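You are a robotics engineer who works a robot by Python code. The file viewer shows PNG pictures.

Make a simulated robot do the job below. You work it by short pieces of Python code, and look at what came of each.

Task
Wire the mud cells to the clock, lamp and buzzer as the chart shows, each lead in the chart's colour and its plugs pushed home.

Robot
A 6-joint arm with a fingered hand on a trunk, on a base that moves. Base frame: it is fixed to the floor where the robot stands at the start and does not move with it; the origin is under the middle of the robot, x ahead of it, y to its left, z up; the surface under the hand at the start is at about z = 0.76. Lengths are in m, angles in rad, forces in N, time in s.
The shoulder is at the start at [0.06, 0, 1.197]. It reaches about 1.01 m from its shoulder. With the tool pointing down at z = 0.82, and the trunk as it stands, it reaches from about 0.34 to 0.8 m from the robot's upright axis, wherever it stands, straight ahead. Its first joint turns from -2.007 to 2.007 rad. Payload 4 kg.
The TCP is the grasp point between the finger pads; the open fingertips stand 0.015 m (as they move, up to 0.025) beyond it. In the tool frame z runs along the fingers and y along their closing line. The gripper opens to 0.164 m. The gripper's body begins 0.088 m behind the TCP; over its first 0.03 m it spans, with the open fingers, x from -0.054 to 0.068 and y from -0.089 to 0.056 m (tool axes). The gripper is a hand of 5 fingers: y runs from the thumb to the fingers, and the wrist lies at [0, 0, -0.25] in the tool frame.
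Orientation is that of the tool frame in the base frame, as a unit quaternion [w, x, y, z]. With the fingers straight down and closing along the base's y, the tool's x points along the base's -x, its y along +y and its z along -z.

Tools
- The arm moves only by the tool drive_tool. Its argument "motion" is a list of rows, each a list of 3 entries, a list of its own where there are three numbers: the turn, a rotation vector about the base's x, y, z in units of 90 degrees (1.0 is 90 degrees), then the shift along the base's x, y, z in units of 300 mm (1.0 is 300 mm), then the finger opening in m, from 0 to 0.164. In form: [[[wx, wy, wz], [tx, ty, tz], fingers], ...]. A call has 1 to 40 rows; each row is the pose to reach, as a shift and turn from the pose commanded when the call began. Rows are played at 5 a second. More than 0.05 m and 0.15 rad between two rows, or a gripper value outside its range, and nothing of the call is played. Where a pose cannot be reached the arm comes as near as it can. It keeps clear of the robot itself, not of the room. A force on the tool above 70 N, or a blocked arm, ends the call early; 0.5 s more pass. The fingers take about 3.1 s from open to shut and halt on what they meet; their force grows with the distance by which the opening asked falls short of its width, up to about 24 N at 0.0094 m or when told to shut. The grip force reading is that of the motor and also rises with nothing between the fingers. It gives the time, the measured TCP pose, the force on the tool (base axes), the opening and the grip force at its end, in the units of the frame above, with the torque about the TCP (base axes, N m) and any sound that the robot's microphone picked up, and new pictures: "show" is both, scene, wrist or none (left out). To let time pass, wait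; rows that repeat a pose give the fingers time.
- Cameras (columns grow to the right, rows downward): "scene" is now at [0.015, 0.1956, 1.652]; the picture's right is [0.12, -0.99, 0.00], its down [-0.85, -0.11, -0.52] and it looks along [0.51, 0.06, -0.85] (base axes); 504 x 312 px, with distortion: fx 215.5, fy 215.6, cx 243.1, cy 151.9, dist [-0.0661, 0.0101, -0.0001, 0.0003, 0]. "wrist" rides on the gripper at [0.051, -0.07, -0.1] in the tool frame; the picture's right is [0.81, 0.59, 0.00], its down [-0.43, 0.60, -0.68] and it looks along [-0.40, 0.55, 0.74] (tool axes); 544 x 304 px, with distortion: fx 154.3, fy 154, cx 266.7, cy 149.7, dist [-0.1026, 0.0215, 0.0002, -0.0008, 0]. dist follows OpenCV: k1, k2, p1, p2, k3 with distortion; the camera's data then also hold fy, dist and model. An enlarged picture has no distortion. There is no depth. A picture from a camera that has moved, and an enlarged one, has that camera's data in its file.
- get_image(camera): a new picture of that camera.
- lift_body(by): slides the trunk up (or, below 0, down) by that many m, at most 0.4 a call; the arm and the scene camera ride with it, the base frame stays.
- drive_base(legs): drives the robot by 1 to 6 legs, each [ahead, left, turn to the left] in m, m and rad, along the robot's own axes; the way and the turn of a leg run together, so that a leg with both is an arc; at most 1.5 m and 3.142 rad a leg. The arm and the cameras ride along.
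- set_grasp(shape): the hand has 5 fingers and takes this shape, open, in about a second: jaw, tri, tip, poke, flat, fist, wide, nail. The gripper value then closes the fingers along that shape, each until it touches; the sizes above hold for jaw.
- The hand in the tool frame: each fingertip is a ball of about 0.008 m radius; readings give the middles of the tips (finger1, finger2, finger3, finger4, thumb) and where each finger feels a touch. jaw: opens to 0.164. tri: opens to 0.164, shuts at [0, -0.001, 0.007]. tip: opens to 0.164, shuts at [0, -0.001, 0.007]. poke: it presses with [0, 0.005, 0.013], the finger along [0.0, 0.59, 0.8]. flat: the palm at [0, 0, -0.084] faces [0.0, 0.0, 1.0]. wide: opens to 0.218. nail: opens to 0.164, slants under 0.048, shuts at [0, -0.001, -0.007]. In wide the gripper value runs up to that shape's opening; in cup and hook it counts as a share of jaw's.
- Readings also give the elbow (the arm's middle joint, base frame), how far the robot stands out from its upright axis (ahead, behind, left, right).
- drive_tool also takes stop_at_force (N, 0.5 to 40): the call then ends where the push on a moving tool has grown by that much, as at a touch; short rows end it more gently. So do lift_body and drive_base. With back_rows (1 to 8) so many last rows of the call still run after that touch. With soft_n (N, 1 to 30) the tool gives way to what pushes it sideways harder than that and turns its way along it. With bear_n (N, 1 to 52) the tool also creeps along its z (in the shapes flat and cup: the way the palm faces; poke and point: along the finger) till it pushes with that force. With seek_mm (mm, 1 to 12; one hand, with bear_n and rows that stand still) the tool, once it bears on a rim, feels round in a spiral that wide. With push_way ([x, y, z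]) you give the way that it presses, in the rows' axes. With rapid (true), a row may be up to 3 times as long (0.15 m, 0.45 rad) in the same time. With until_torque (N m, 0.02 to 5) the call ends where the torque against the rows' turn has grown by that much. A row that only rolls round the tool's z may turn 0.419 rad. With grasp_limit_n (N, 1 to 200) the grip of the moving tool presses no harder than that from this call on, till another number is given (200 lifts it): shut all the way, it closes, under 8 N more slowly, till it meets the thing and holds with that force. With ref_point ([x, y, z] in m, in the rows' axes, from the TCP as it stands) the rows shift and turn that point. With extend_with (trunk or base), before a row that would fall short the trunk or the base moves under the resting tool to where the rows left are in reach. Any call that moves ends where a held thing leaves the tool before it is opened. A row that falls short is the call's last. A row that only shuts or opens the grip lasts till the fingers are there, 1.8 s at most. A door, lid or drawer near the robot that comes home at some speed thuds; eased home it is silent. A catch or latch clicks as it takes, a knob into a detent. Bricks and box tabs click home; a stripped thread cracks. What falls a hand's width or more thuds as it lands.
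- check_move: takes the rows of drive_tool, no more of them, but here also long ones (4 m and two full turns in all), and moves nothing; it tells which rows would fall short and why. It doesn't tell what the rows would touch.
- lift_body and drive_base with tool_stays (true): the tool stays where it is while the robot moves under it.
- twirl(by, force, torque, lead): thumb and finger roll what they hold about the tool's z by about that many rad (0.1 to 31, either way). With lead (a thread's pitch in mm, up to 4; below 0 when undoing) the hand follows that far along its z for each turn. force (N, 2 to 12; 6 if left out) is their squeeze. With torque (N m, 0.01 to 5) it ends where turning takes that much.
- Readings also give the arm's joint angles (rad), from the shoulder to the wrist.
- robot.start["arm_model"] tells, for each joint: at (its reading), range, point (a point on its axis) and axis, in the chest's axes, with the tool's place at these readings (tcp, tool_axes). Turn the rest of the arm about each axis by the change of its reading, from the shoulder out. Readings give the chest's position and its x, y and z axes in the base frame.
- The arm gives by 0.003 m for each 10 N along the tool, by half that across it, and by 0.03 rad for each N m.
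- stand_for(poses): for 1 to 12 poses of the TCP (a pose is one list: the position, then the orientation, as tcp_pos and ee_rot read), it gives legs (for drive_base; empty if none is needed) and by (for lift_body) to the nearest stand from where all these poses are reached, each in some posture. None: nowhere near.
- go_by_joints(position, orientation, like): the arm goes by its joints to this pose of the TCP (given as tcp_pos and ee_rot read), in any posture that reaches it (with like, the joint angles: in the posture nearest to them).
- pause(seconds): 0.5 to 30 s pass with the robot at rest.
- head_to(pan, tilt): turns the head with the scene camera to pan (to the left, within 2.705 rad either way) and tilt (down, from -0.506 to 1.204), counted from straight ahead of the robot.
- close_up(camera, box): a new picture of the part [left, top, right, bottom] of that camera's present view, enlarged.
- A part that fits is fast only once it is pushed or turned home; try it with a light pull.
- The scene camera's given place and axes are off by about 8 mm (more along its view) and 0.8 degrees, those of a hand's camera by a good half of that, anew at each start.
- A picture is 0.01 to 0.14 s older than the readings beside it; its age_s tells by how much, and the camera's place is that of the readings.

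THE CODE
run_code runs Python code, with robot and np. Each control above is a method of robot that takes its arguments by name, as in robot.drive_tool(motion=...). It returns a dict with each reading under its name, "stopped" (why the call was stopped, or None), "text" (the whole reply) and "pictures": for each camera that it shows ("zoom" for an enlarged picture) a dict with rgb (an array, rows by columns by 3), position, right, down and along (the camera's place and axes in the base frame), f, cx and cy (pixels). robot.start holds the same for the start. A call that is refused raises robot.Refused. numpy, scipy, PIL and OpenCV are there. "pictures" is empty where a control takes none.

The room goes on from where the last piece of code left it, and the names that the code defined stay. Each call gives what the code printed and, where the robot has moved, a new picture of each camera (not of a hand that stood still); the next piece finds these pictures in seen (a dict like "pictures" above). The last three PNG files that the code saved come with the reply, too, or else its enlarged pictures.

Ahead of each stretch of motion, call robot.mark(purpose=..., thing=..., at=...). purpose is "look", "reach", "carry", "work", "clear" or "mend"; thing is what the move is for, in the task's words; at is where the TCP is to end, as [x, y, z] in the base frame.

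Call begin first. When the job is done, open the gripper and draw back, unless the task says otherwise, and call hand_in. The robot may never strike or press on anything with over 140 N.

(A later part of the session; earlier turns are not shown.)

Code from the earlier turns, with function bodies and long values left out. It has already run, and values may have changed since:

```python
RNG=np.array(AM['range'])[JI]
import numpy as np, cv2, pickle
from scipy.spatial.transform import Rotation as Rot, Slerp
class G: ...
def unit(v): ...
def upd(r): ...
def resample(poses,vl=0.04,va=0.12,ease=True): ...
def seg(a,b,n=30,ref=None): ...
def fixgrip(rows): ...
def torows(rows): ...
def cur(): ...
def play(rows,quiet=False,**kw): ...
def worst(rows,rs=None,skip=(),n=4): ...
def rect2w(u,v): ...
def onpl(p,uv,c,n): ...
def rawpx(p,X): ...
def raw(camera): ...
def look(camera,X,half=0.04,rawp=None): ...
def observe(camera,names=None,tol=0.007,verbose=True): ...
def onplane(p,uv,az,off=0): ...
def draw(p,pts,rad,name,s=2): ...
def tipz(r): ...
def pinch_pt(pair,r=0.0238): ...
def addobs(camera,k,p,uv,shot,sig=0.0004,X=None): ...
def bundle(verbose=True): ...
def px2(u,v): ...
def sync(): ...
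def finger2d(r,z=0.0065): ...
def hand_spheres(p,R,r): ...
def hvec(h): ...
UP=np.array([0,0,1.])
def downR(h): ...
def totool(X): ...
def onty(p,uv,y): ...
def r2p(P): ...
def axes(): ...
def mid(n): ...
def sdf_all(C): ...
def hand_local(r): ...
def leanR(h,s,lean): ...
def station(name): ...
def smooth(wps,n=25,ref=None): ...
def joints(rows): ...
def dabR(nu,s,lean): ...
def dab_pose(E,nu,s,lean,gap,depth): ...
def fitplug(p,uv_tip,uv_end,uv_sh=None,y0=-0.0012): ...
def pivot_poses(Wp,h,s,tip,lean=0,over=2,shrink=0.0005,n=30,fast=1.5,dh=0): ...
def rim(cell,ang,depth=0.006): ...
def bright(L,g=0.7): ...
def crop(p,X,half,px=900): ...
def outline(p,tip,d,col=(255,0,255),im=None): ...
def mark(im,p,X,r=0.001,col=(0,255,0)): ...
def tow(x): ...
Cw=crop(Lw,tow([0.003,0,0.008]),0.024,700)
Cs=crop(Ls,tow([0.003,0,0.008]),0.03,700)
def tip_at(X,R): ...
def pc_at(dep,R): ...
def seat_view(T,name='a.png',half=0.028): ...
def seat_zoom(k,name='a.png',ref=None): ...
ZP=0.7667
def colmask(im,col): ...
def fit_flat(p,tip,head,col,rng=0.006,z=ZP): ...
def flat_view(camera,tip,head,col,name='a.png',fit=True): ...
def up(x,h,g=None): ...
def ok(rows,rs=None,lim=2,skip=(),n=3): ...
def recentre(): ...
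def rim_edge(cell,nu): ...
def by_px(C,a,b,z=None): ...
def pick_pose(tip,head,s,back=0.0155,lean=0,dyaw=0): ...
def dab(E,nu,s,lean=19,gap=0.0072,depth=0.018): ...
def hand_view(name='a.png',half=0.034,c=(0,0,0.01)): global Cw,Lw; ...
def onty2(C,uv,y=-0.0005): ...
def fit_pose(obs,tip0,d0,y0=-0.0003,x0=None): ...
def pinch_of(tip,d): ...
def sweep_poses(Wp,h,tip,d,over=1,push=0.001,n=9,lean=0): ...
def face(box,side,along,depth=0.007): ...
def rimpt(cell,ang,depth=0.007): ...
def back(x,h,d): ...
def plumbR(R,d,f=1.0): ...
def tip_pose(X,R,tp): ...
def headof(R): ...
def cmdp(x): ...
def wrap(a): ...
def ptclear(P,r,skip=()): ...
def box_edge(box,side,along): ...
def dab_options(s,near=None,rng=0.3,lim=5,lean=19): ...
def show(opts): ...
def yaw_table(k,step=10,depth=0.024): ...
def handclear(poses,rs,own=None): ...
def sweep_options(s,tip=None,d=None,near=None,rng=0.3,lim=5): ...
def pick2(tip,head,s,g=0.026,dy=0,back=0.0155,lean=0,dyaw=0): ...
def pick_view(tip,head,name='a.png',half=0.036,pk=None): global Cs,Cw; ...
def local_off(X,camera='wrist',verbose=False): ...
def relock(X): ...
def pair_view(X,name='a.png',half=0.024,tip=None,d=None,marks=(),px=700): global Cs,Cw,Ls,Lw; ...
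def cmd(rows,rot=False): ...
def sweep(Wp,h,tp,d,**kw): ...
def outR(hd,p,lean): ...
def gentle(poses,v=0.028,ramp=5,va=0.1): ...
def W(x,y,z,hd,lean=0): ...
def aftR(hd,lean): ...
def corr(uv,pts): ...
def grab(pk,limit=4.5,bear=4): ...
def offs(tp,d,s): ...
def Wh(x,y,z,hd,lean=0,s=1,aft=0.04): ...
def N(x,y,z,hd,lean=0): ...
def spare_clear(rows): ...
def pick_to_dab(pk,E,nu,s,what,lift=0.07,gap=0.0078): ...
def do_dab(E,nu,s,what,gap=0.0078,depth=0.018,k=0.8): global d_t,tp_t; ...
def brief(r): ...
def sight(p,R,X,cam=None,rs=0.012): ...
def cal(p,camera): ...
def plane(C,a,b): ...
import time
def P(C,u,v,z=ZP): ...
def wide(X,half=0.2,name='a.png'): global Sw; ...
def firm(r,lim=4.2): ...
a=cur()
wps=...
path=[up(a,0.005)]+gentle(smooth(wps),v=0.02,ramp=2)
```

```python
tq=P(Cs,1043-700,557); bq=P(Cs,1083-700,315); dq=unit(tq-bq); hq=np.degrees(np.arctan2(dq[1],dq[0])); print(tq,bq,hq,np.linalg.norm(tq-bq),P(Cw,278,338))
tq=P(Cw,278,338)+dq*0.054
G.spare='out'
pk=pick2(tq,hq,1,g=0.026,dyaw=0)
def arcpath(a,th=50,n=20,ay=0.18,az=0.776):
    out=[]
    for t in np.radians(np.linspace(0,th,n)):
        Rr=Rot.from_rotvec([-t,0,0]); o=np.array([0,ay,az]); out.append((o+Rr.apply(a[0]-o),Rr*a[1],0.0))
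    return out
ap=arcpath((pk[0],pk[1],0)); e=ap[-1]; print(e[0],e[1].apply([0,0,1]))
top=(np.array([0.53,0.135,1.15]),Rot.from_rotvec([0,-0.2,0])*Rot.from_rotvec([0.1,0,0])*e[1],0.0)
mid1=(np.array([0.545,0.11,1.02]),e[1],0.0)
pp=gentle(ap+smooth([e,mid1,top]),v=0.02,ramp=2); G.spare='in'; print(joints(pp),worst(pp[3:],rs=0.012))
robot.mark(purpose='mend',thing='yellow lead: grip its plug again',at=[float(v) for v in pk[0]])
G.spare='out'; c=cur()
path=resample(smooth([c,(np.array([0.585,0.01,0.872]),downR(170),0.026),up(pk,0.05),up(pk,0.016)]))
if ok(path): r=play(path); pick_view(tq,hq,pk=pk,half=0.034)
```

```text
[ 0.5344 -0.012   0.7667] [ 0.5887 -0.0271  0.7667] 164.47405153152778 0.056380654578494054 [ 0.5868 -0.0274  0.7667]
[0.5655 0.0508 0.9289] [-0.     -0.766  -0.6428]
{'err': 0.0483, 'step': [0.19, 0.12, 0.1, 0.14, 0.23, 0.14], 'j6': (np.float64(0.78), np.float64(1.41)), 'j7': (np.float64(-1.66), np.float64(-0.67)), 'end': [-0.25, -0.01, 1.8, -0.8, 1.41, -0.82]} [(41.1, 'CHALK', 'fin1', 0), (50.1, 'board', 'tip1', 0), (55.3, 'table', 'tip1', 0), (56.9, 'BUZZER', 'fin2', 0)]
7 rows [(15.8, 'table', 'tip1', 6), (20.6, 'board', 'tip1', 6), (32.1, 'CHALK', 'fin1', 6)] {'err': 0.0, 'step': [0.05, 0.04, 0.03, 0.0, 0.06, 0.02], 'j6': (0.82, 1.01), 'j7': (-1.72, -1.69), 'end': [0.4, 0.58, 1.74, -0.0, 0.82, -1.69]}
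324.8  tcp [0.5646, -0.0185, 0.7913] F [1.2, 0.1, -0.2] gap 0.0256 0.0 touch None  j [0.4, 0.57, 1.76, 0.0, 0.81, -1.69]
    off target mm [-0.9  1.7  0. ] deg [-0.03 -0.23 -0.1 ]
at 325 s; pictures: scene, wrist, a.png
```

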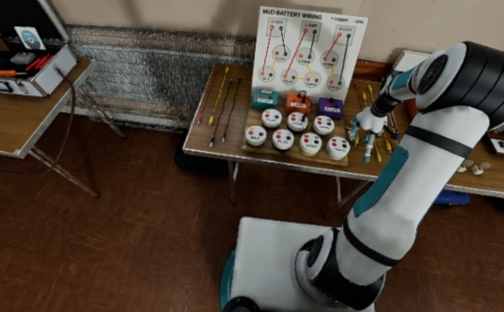

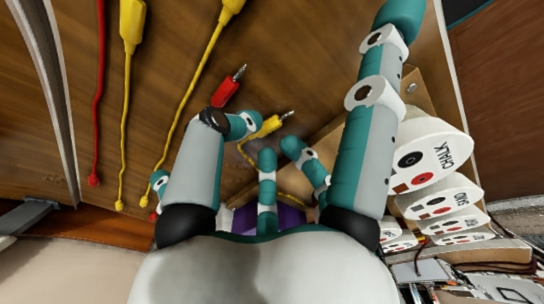

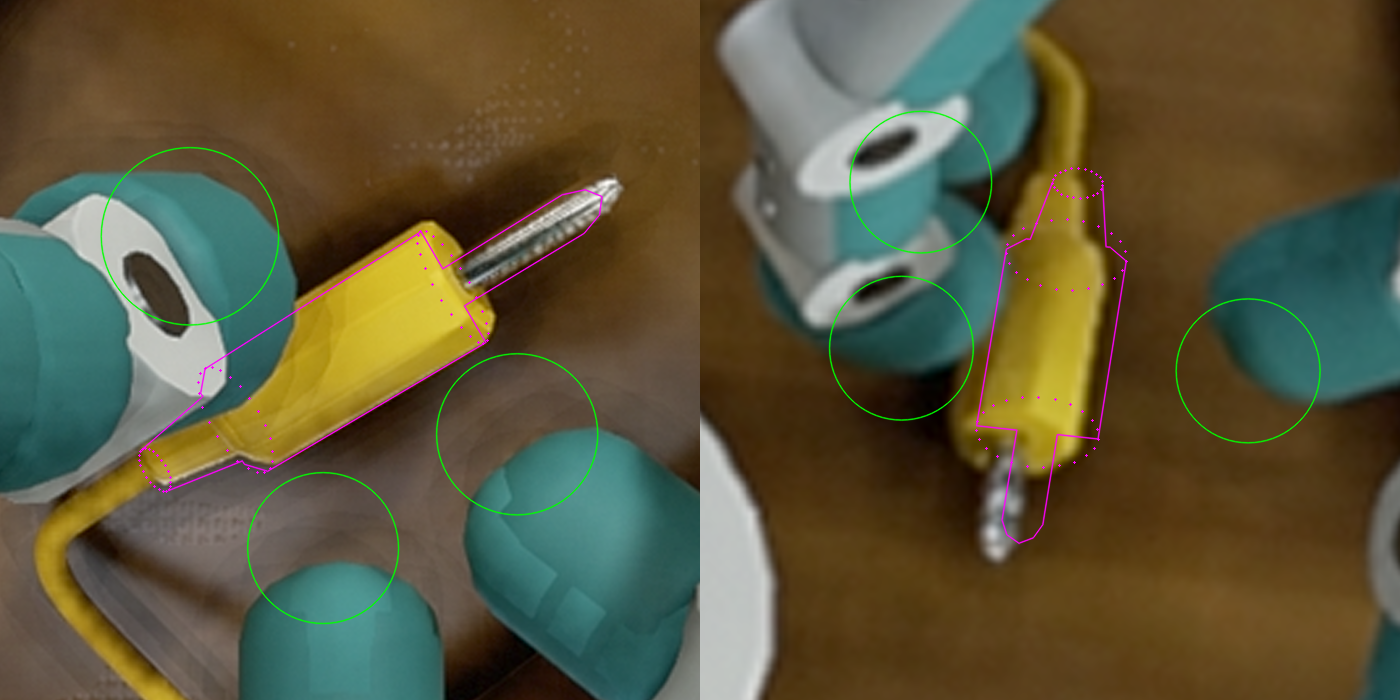

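```python
print(RNG)
tq=tq+dq*0.0012; pk=pick2(tq,hq,1,g=0.026,dyaw=0)
def arcpath(a,th=50,pitch=18,dx=0.01,n=20,ay=0.18,az=0.776):
    out=[]
    for u in np.linspace(0,1,n):
        Rr=Rot.from_rotvec([-np.radians(th)*u,0,0]); o=np.array([0,ay,az]); out.append((o+Rr.apply(a[0]-o)+[dx*u,0,0],Rot.from_rotvec([0,np.radians(pitch)*u,0])*Rr*a[1],0.0))
    return out
for th,pitch in ((45,15),(45,22),(40,20)):
    ap=arcpath((pk[0],pk[1],0),th,pitch); e=ap[-1]
    mid1=(np.array([0.565,0.11,1.02]),e[1],0.0); top=(np.array([0.555,0.135,1.15]),Rot.from_rotvec([0.1,-0.1,0])*e[1],0.0)
    pp=gentle(ap+smooth([e,mid1,top]),v=0.02,ramp=2); G.spare='in'; print(th,pitch,e[0],e[1].apply([0,0,1]),e[1].apply([1,0,0]),joints(pp),worst(pp[3:],rs=0.012,n=2))
```

```text
[[-1.9548  1.9548]
 [-0.3142  2.7053]
 [ 0.0349  2.5656]
 [-2.8623  2.8623]
 [-1.4137  1.4137]
 [-3.002   3.002 ]]
45 15 [0.5743 0.0381 0.9169] [-0.183  -0.7071 -0.683 ] [-0.9797  0.1893  0.0665] {'err': 0.2289, 'step': [0.05, 0.04, 0.02, 0.12, 0.08, 0.12], 'j6': (np.float64(0.79), np.float64(1.41)), 'j7': (np.float64(-1.66), np.float64(-1.0)), 'end': [-0.15, 0.1, 1.69, -0.67, 1.41, -1.16]} [(42.9, 'CHALK', 'fin1', 0), (47.1, 'board', 'tip1', 0)]
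45 22 [0.5743 0.0381 0.9169] [-0.2649 -0.7071 -0.6556] [-0.9643  0.1893  0.1854] {'err': 0.2993, 'step': [0.05, 0.04, 0.02, 0.12, 0.08, 0.11], 'j6': (np.float64(0.79), np.float64(1.41)), 'j7': (np.float64(-1.66), np.float64(-1.1)), 'end': [-0.13, 0.12, 1.7, -0.67, 1.41, -1.24]} [(43.3, 'CHALK', 'fin1', 0), (46.1, 'board', 'tip1', 0)]
40 20 [0.5743 0.0264 0.904 ] [-0.262  -0.6428 -0.7198] [-0.9642  0.2051  0.1679] {'err': 0.2779, 'step': [0.05, 0.04, 0.02, 0.12, 0.08, 0.11], 'j6': (np.float64(0.8), np.float64(1.41)), 'j7': (np.float64(-1.66), np.float64(-1.12)), 'end': [-0.11, 0.11, 1.68, -0.59, 1.41, -1.25]} [(43.5, 'CHALK', 'fin1', 0), (45.9, 'board', 'tip1', 0)]
at 325 s; pictures: none, as the robot has not moved
```

```python
for th,pitch in ((45,0),):
    ap=arcpath((pk[0],pk[1],0),th,pitch,dx=0.0); e=ap[-1]
    mid1=(np.array([0.555,0.11,1.02]),Rot.from_rotvec([0,-0.12,0])*e[1],0.0); top=(np.array([0.545,0.135,1.15]),Rot.from_rotvec([0.1,-0.36,0])*e[1],0.0)
    pp=gentle(ap+smooth([e,mid1,top]),v=0.02,ramp=2); G.spare='in'; print(th,pitch,e[0],e[1].apply([0,0,1]),e[1].apply([1,0,0]),joints(pp),worst(pp[3:],rs=0.012,n=2))
def grab2(pk,limit=5,bear=4,then=None):
    r=grab(pk,limit=limit,bear=bear); a=cur()
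    r=play([up(a,h) for h in (0.0008,0.0014,0.002,0.003)],quiet=True)
    if then: r=play([up(a,0.005),up(a,0.008)],grasp_limit_n=then,quiet=True)
    t=r.get('touch') or [None]*5; good=all(t[i] is not None and t[i][2]<0.0095 for i in (1,2,4)) and 0.0095<r['finger_gap']<0.015
    print('   eased',r['clock'],'gap',r['finger_gap'],'force',r['finger_force'],t,'spare',G.tips[0,0],'GOOD' if good else 'DOUBTFUL'); return good
good=grab2(pk,then=11)
pair_view(tow([0.0,0,0.008]),'b.png',half=0.03,tip=tow([0.032,-0.001,0.0085]),d=G.R.apply([1,0,0]))
```

```text
45 0 [0.5643 0.0381 0.9169] [ 0.     -0.7071 -0.7071] [-0.9635  0.1893 -0.1893] {'err': 0.0, 'step': [0.06, 0.05, 0.03, 0.14, 0.08, 0.14], 'j6': (np.float64(0.77), np.float64(1.33)), 'j7': (np.float64(-1.66), np.float64(-0.72)), 'end': [-0.24, -0.03, 1.79, -0.77, 1.33, -0.74]} [(40.1, 'CHALK', 'fin1', 0), (49.7, 'board', 'tip1', 0)]
   landed, tips z [0.77   0.7689 0.7701] None
   shut at 327.9 gap 0.0112 z [0.7792 0.7699 0.7695 0.7796 0.7703] [None, [0.0085, 0.0061, 0.0104], [-0.0071, 0.0084, 0.0117], None, [-0.0004, -0.0085, 0.0086]] [0.36, 0.56, 3.87]
   eased 329.9 gap 0.0096 force 11.0 [None, None, [-0.0051, 0.0052, 0.0102], None, [-0.0014, -0.0064, 0.0068]] spare 0.1004 DOUBTFUL
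at 330 s; pictures: scene, wrist, b.png
```

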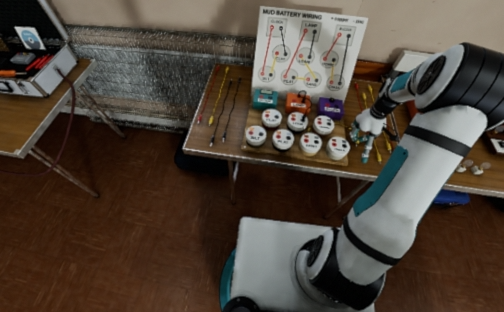

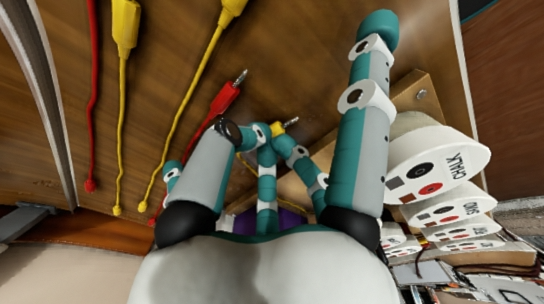

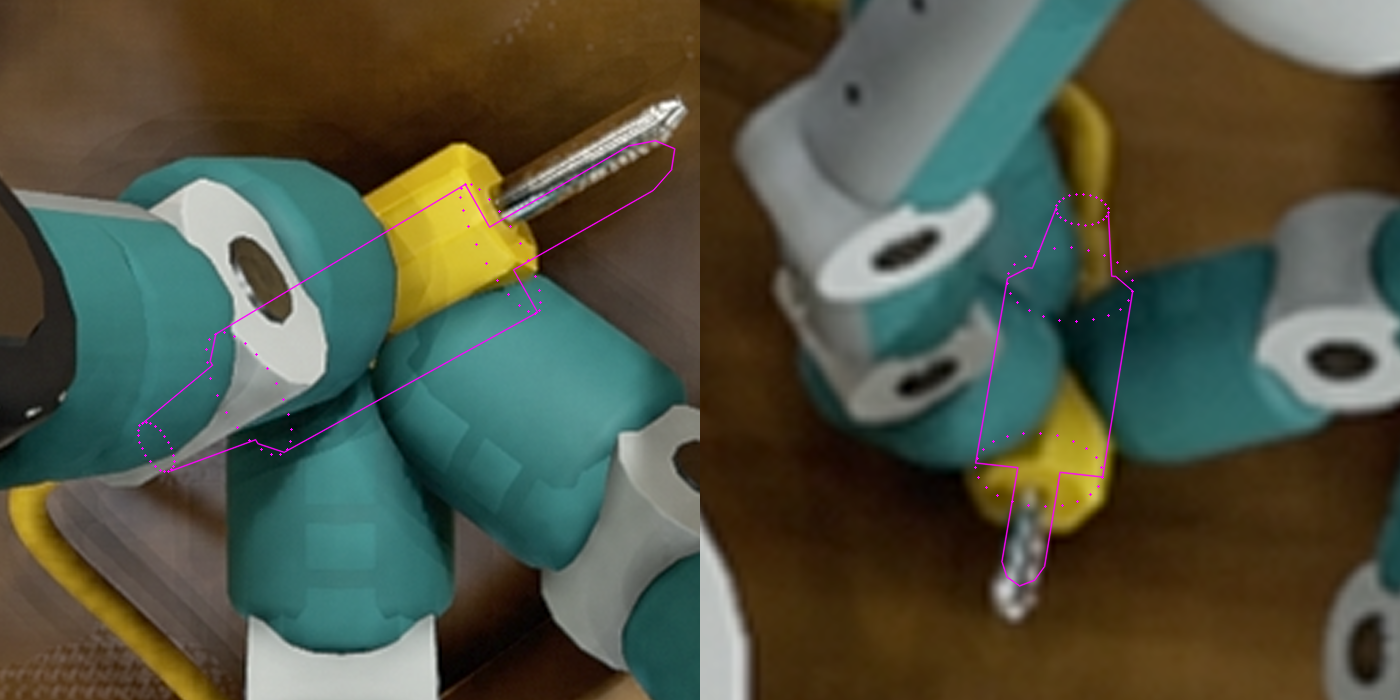

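```python
import linecache
ks=[k for k in linecache.cache if k.startswith('code')]
print(len(ks))
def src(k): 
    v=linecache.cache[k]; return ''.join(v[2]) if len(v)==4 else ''
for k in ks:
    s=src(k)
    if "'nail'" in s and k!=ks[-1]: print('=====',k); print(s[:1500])
```

```text
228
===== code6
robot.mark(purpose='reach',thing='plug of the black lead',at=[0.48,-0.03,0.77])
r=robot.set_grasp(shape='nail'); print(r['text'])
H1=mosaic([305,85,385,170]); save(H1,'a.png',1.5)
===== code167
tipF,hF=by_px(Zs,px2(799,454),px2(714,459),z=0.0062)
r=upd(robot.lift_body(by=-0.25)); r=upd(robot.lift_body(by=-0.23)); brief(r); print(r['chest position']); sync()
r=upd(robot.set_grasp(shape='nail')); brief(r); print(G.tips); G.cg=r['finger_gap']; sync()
at 330 s; pictures: none, as the robot has not moved
```

```python
c=cur(); robot.mark(purpose='mend',thing='yellow lead: change to the nail pinch for its plug',at=[float(v) for v in c[0]+UP*0.08])
r=play([(c[0]+UP*0.002,c[1],0.022)]+resample(seg((c[0]+UP*0.002,c[1],0.022),(c[0]+[0,-0.015,0.085],c[1],0.06)),vl=0.03),grasp_limit_n=5)
r=upd(robot.set_grasp(shape='nail')); brief(r); G.cg=0.164; print(G.tips)
pick_view(tq,hq,half=0.045)
```

```text
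331.8  tcp [0.5657, -0.0364, 0.8672] F [-0.2, 0.5, 0.6] gap 0.0477 0.1 touch None  j [0.42, 0.47, 1.7, 0.0, 0.97, -1.72]
    off target mm [ 0.5  0.3 -0.8] deg [-0.05 -0.34 -0.1 ]
332.7  tcp [0.5656, -0.0363, 0.867] F [0.0, 0.3, 0.2] gap 0.1547 0.1 touch None  j [0.42, 0.47, 1.7, 0.0, 0.97, -1.72]
[[ 0.1084 -0.0354 -0.0054]
 [ 0.0517  0.0715  0.007 ]
 [-0.0523  0.0707  0.0063]
 [-0.1087 -0.0353 -0.0059]
 [ 0.0002 -0.0891  0.0072]]
at 333 s; pictures: scene, wrist, a.png
```

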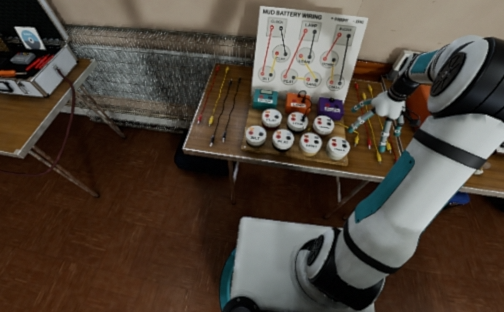

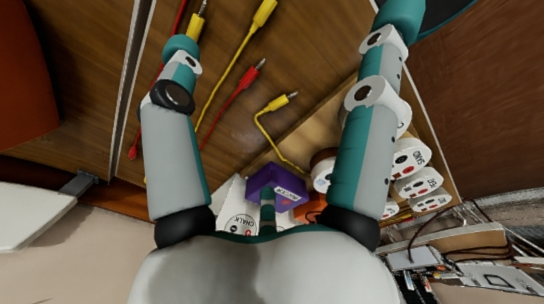

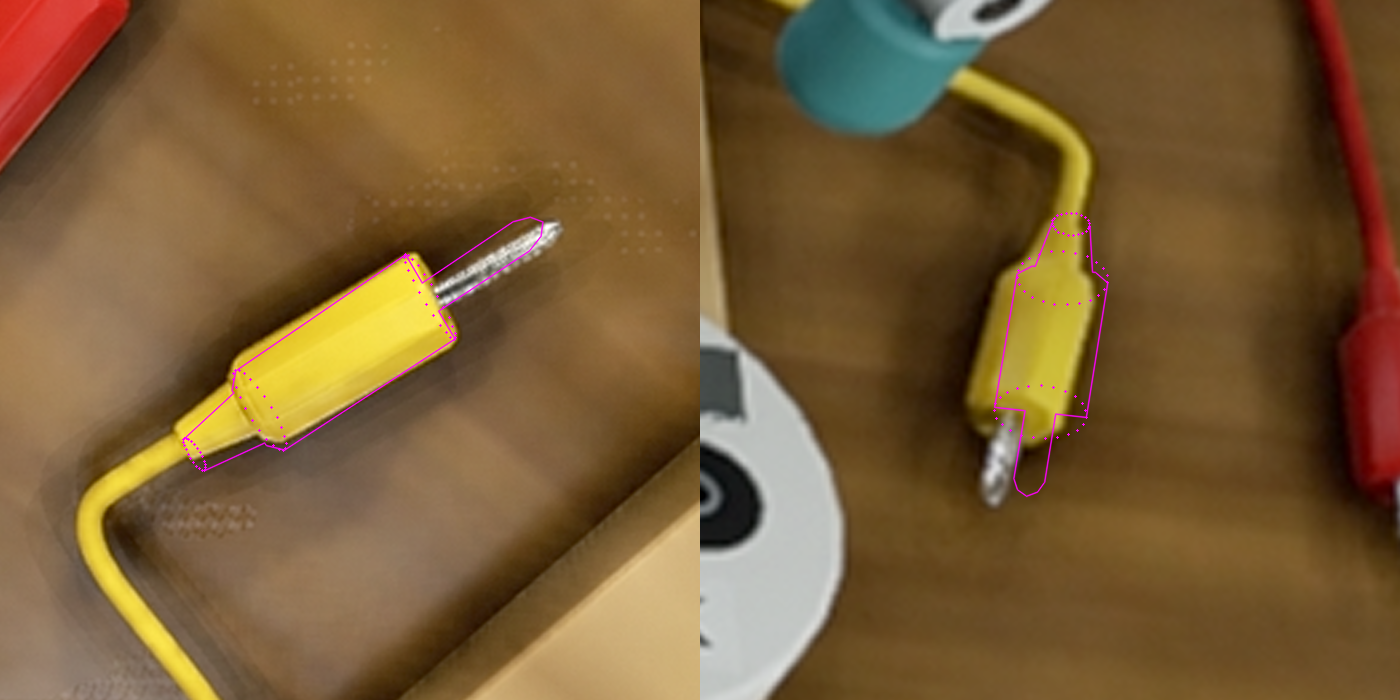

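```python
tq=P(Cw,562,229); bq=P(Cw,182,446); dq=unit(tq-bq); hq=np.degrees(np.arctan2(dq[1],dq[0])); print(tq,bq,hq,np.linalg.norm(tq-bq))
def pickn(tip,head,s=1,g=0.024,back=0.016,dyaw=0,dy=0.0,tz=-0.002):
    R=downR(head+dyaw+(0 if s>0 else 180)); c=tip-hvec(head)*(0.0165+back); c[2]=G.zt+0.0085
    return (c-R.apply([0,-0.0015+dy,tz]),R,g)
pk=pickn(tq,hq); c=cur()
robot.mark(purpose='mend',thing='yellow lead: grip its plug again',at=[float(v) for v in pk[0]])
wps=[(c[0],c[1],0.164),(c[0]+[0,0.003,-0.012],c[1],0.06),up(pk,0.05,0.024),up(pk,0.02)]
rows=resample(seg(wps[0],wps[1])+seg(wps[1],wps[2])[1:]+seg(wps[2],wps[3])[1:],vl=0.03)
r=play(rows); print(G.tips); pick_view(tq,hq,pk=pk,half=0.045)
```

```text
[ 0.5328 -0.0101  0.7667] [ 0.5848 -0.0289  0.7667] 160.1634710725183 0.05526148521580406
337.3  tcp [0.563, -0.0192, 0.7871] F [-0.3, -0.4, -0.1] gap 0.0283 4.8 touch None  j [0.39, 0.58, 1.76, -0.0, 0.8, -1.62]
    off target mm [-0.9  0.5  0.1] deg [0.02 0.11 0.25]
[[ 0.1118 -0.0363 -0.0098]
 [ 0.0123  0.0167 -0.0081]
 [-0.0121  0.0169 -0.0081]
 [-0.1087 -0.0353 -0.0059]
 [ 0.0001 -0.0198 -0.0086]]
at 337 s; pictures: scene, wrist, a.png
```

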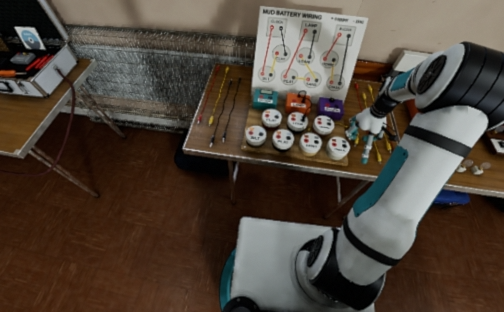

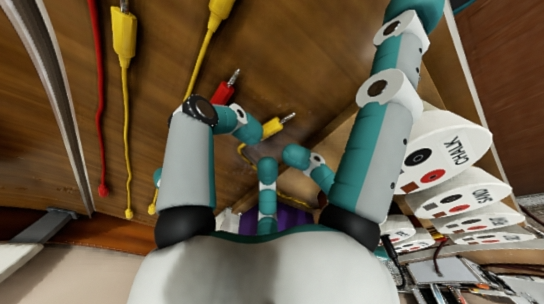

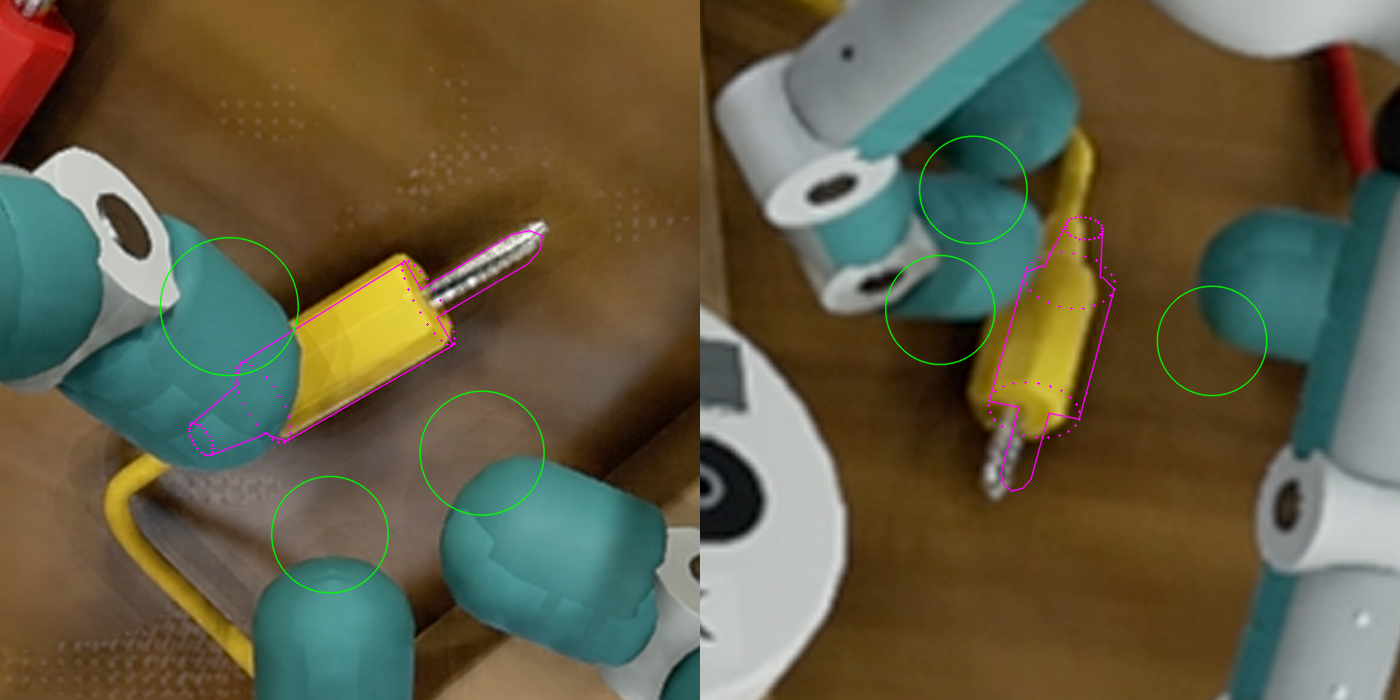

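```python
pk=pickn(tq,hq,tz=-0.0082)
def grabn(pk,limit=5,bear=3.5):
    r=grab(pk,limit=limit,bear=bear); a=cur()
    r=play([up(a,h) for h in (0.0008,0.0016,0.003,0.007)],quiet=True)
    t=r.get('touch') or [None]*5; good=all(t[i] is not None for i in (1,2,4)) and 0.0095<r['finger_gap']<0.016
    print('   eased',r['clock'],'gap',r['finger_gap'],'force',r['finger_force'],t,'tips',G.tips.tolist(),'GOOD' if good else 'DOUBTFUL'); return good
good=grabn(pk)
pair_view(tow([0.0,0,-0.006]),'b.png',half=0.03,tip=tow([0.033,-0.001,-0.0055]),d=G.R.apply([1,0,0]))
```

```text
landed, tips z [0.7699 0.7703 0.7696] [None, [0.0273, 0.042, -0.0136], None, None, None]
   shut at 341.1 gap 0.0107 z [0.767  0.77   0.7691 0.7676 0.7693] [[0.1061, -0.0345, 0.0011], [0.0064, 0.0062, -0.0071], [-0.0071, 0.0056, -0.0059], [-0.106, -0.0342, 0.0022], [0.0002, -0.0081, -0.0059]] [-0.18, -0.28, 2.5]
   eased 342.4 gap 0.0108 force 4.8 [None, [0.0076, 0.0051, -0.0056], [-0.0073, 0.0044, -0.0062], [-0.0984, -0.0319, 0.0066], [0.0, -0.0085, -0.007]] tips [[0.1024, -0.0334, -0.0021], [0.0071, 0.0113, -0.0081], [-0.0077, 0.0111, -0.0072], [-0.0989, -0.033, -0.0002], [0.0004, -0.0131, -0.0072]] GOOD
at 342 s; pictures: scene, wrist, b.png
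```

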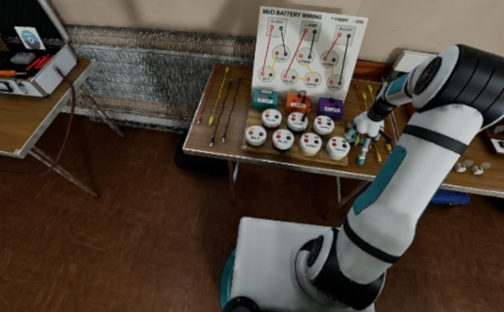

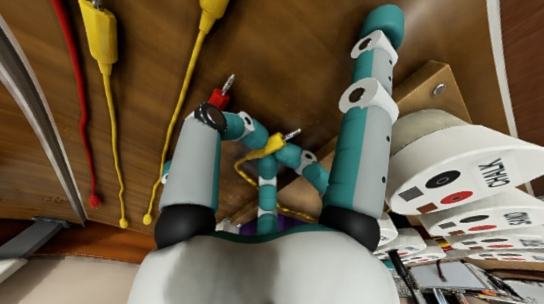

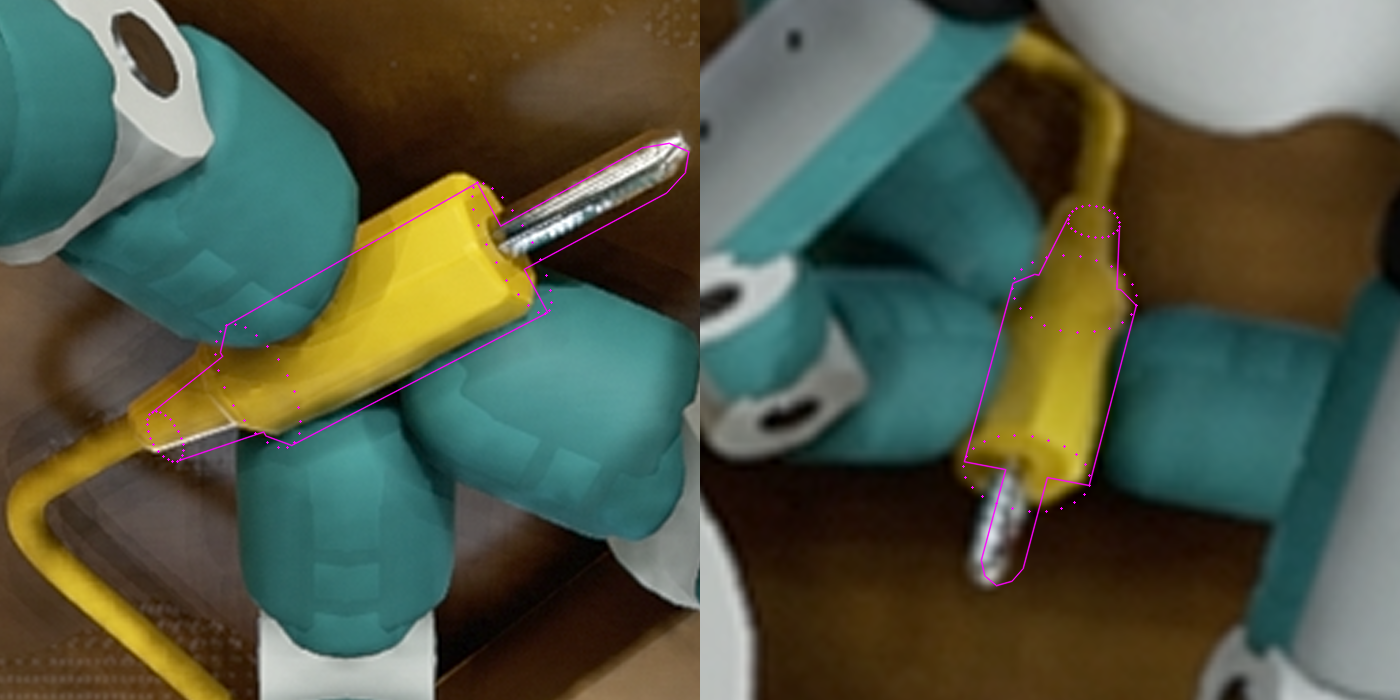

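```python
a=cur(); robot.mark(purpose='mend',thing='yellow lead: swing its cord up from between the cells',at=[0.555,0.09,0.99])
ap=arcpath((a[0],a[1],0.0),47,0,dx=0.0); e=ap[-1]
mid1=(np.array([0.558,0.085,0.975]),Rot.from_rotvec([-0.08,-0.08,0])*e[1],0.0)
pp=gentle(ap+seg(e,mid1)[1:],v=0.018,ramp=3,va=0.09); print(len(pp),joints(pp))
r=play(pp); print(G.tips.tolist())
wide([0.59,0.10,0.87],0.15); pair_view(tow([0.0,0,-0.006]),'b.png',half=0.04,tip=tow([0.033,-0.001,-0.0055]),d=G.R.apply([1,0,0]))
```

```text
17 {'err': 0.0, 'step': [0.05, 0.04, 0.02, 0.12, 0.07, 0.12], 'j6': (np.float64(0.76), np.float64(1.27)), 'j7': (np.float64(-1.6), np.float64(-0.54)), 'end': [-0.18, 0.31, 1.9, -0.96, 1.27, -0.54]}
346.3  tcp [0.5582, 0.0862, 0.9732] F [-0.3, 1.1, -0.2] gap 0.0107 5.3 touch [None, [0.0066, 0.0061, -0.0057], [-0.006, 0.0062, -0.0056], None, [-0.0001, -0.0075, -0.0063]]  j [-0.18, 0.31, 1.9, -0.96, 1.27, -0.53]
    off target mm [ 0.2  1.2 -1.8] deg [-0.03  0.03  0.06]
[[0.1024, -0.0334, -0.0021], [0.0064, 0.0107, -0.0078], [-0.0069, 0.0116, -0.0075], [-0.0934, -0.0299, 0.003], [-0.0005, -0.0135, -0.0085]]
at 346 s; pictures: scene, wrist, a.png, b.png
```

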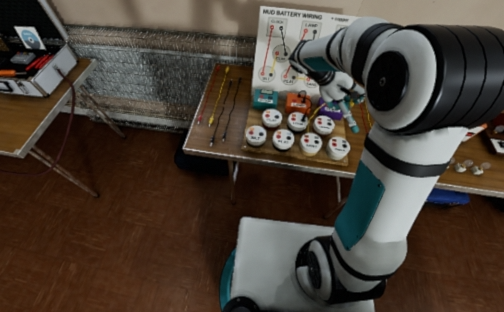

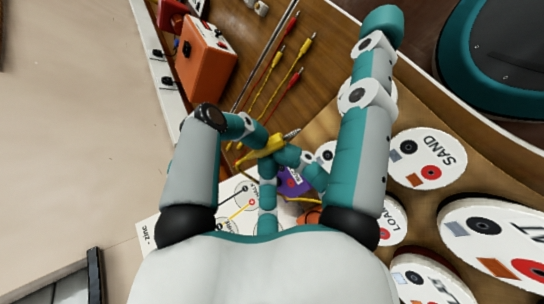

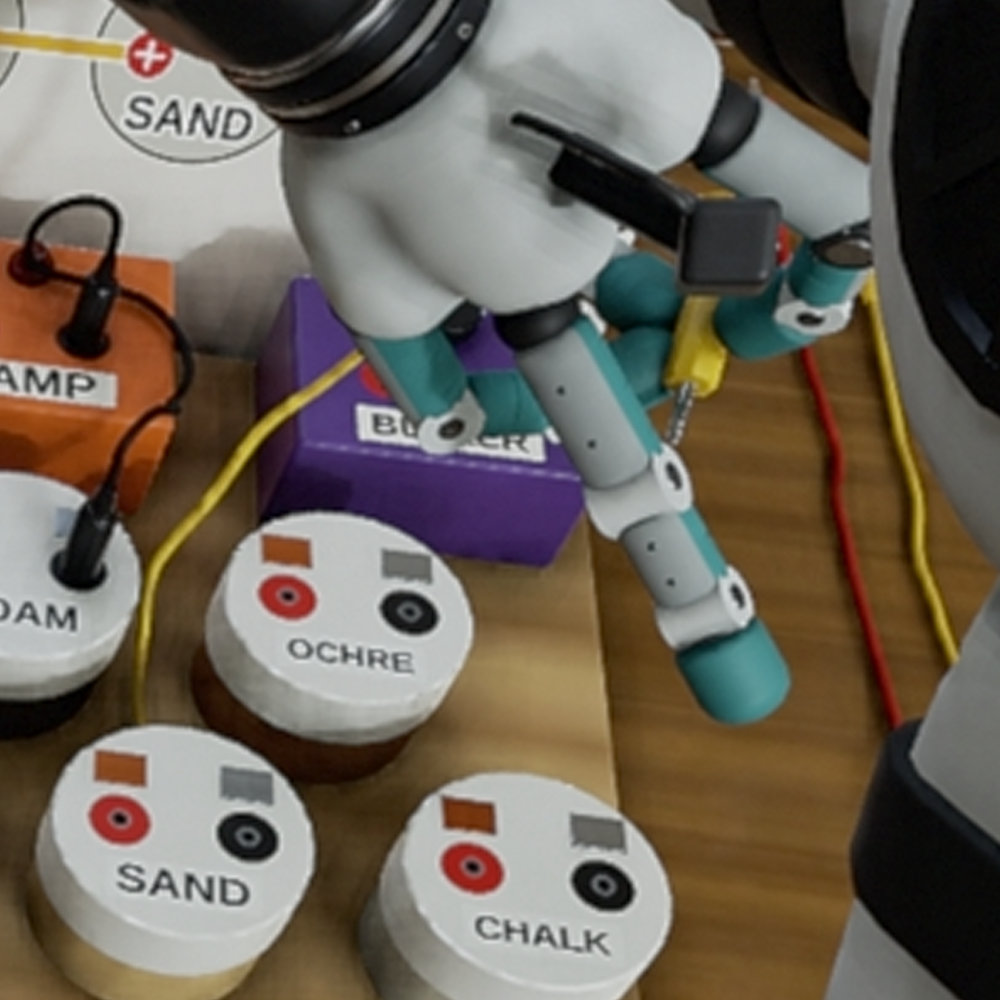

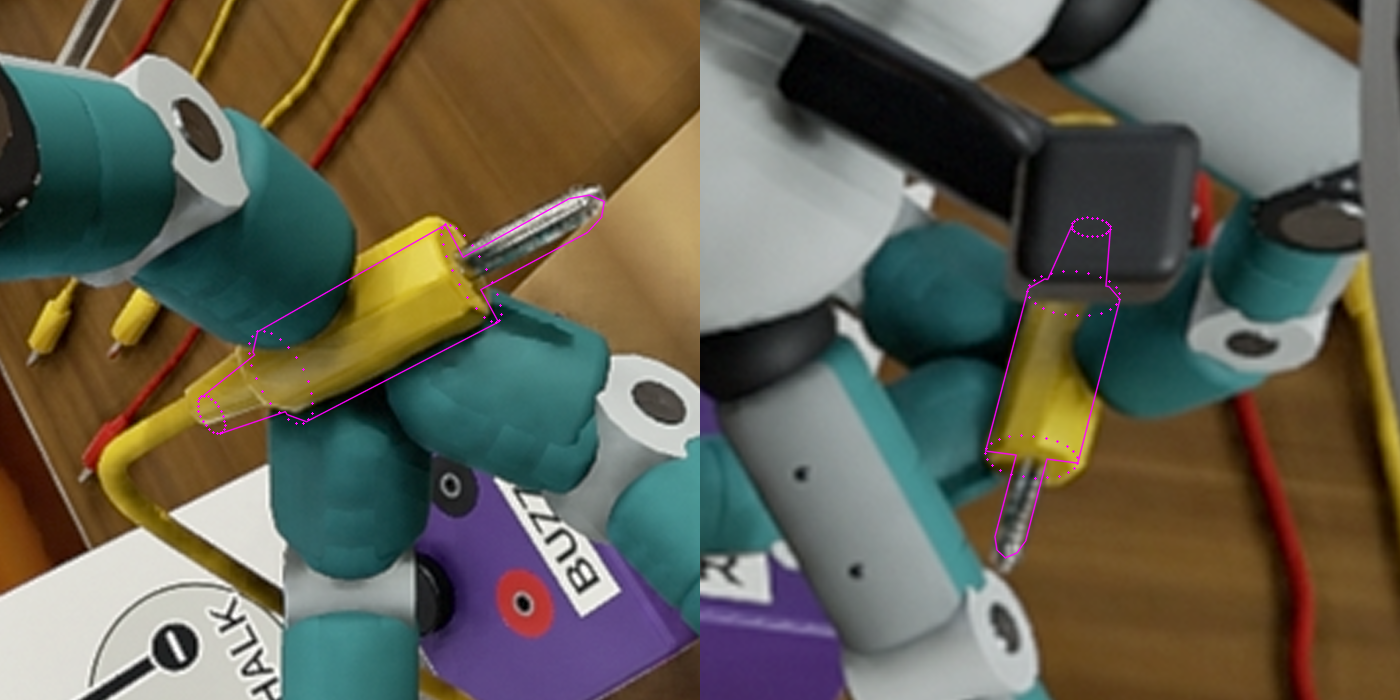

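```python
a=cur(); robot.mark(purpose='mend',thing='yellow lead: lift its other plug out from between the cells',at=[0.53,0.14,1.15])
m=(np.array([0.535,0.135,1.05]),Rot.from_rotvec([0,-0.14,0])*a[1],0.0); top=(np.array([0.53,0.145,1.155]),Rot.from_rotvec([0.03,-0.36,0])*a[1],0.0)
pp=gentle(smooth([a,m,top]),v=0.016,ramp=3,va=0.09); j=joints(pp); print(len(pp),j)
if j['err']<0.002:
    r=play(pp); print(G.tips.tolist()); time.sleep(1.5)
wide([0.57,0.15,0.95],0.2); pair_view(tow([0.0,0,-0.006]),'b.png',half=0.04,tip=tow([0.033,-0.001,-0.0055]),d=G.R.apply([1,0,0]))
```

```text
16 {'err': 0.0043, 'step': [0.02, 0.03, 0.01, 0.0, 0.02, 0.01], 'j6': (np.float64(1.27), np.float64(1.41)), 'j7': (np.float64(-0.53), np.float64(-0.45)), 'end': [-0.34, -0.03, 1.88, -0.96, 1.41, -0.45]}
at 346 s; pictures: a.png, b.png
```

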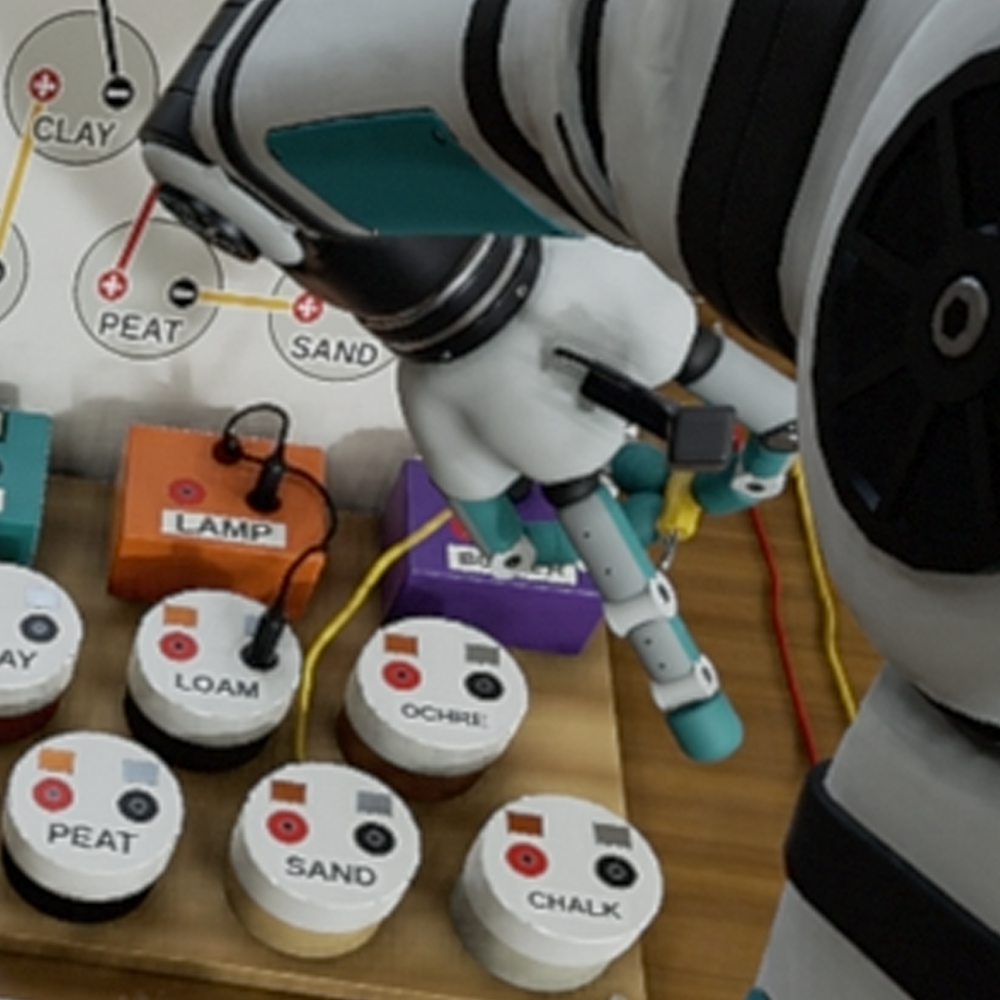

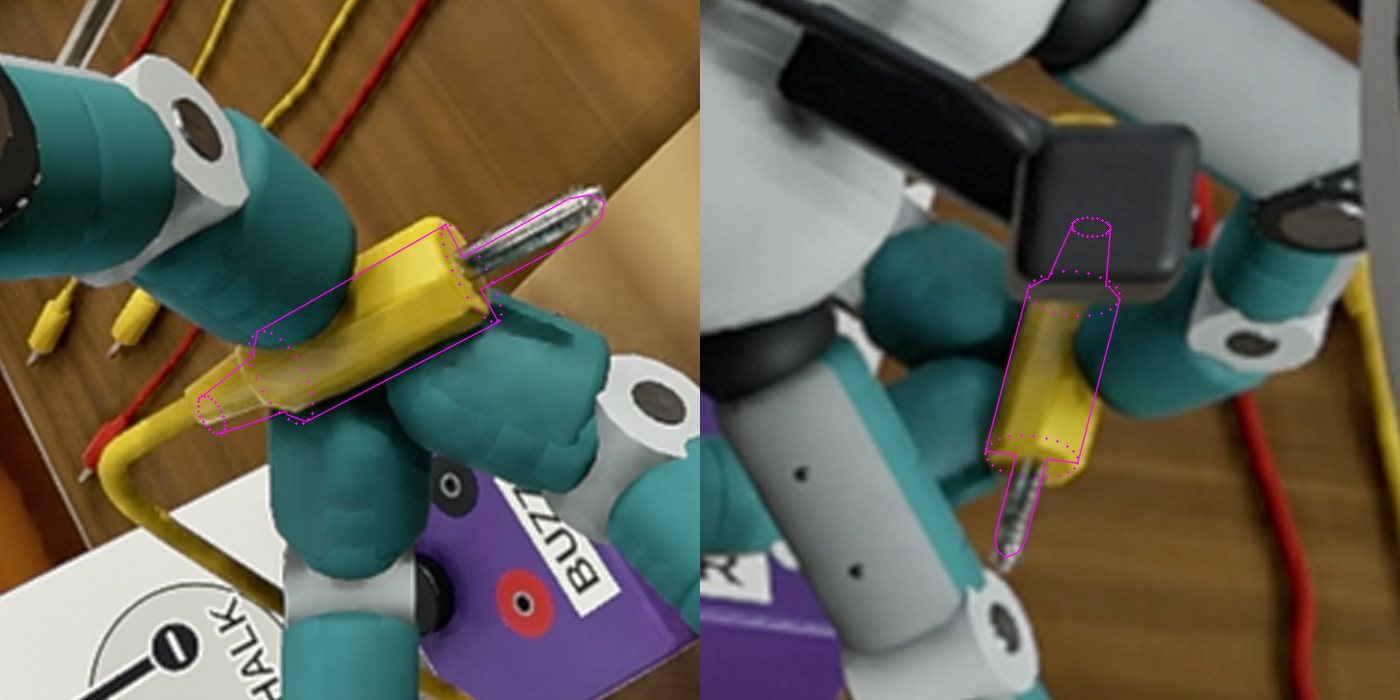

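```python
m=(np.array([0.538,0.125,1.05]),Rot.from_rotvec([0.03,-0.17,0])*a[1],0.0); top=(np.array([0.535,0.125,1.15]),Rot.from_rotvec([0.08,-0.41,0])*a[1],0.0)
pp=gentle(smooth([a,m,top]),v=0.016,ramp=3,va=0.09); j=joints(pp); print(len(pp),j)
if j['err']<0.002:
    r=play(pp); print(G.tips.tolist()); time.sleep(1.5)
wide([0.57,0.15,0.95],0.2); pair_view(tow([0.0,0,-0.006]),'b.png',half=0.04,tip=tow([0.033,-0.001,-0.0055]),d=G.R.apply([1,0,0]))
```

```text
15 {'err': 0.0, 'step': [0.02, 0.04, 0.01, 0.0, 0.01, 0.01], 'j6': (np.float64(1.27), np.float64(1.32)), 'j7': (np.float64(-0.53), np.float64(-0.44)), 'end': [-0.29, -0.07, 1.91, -0.95, 1.32, -0.44]}
349.8  tcp [0.535, 0.1272, 1.1491] F [-0.4, 0.0, -0.9] gap 0.0107 4.7 touch [None, [0.0056, 0.0056, -0.0056], [-0.0056, 0.0055, -0.0072], None, [0.0004, -0.0078, -0.006]]  j [-0.29, -0.07, 1.91, -0.96, 1.33, -0.44]
    off target mm [ 0.   2.2 -0.9] deg [-0.27  0.19  0.12]
[[0.1024, -0.0334, -0.0021], [0.0064, 0.0107, -0.0078], [-0.0069, 0.0116, -0.0075], [-0.0934, -0.0299, 0.003], [-0.0005, -0.0135, -0.0085]]
at 351 s; pictures: scene, wrist, a.png, b.png
```

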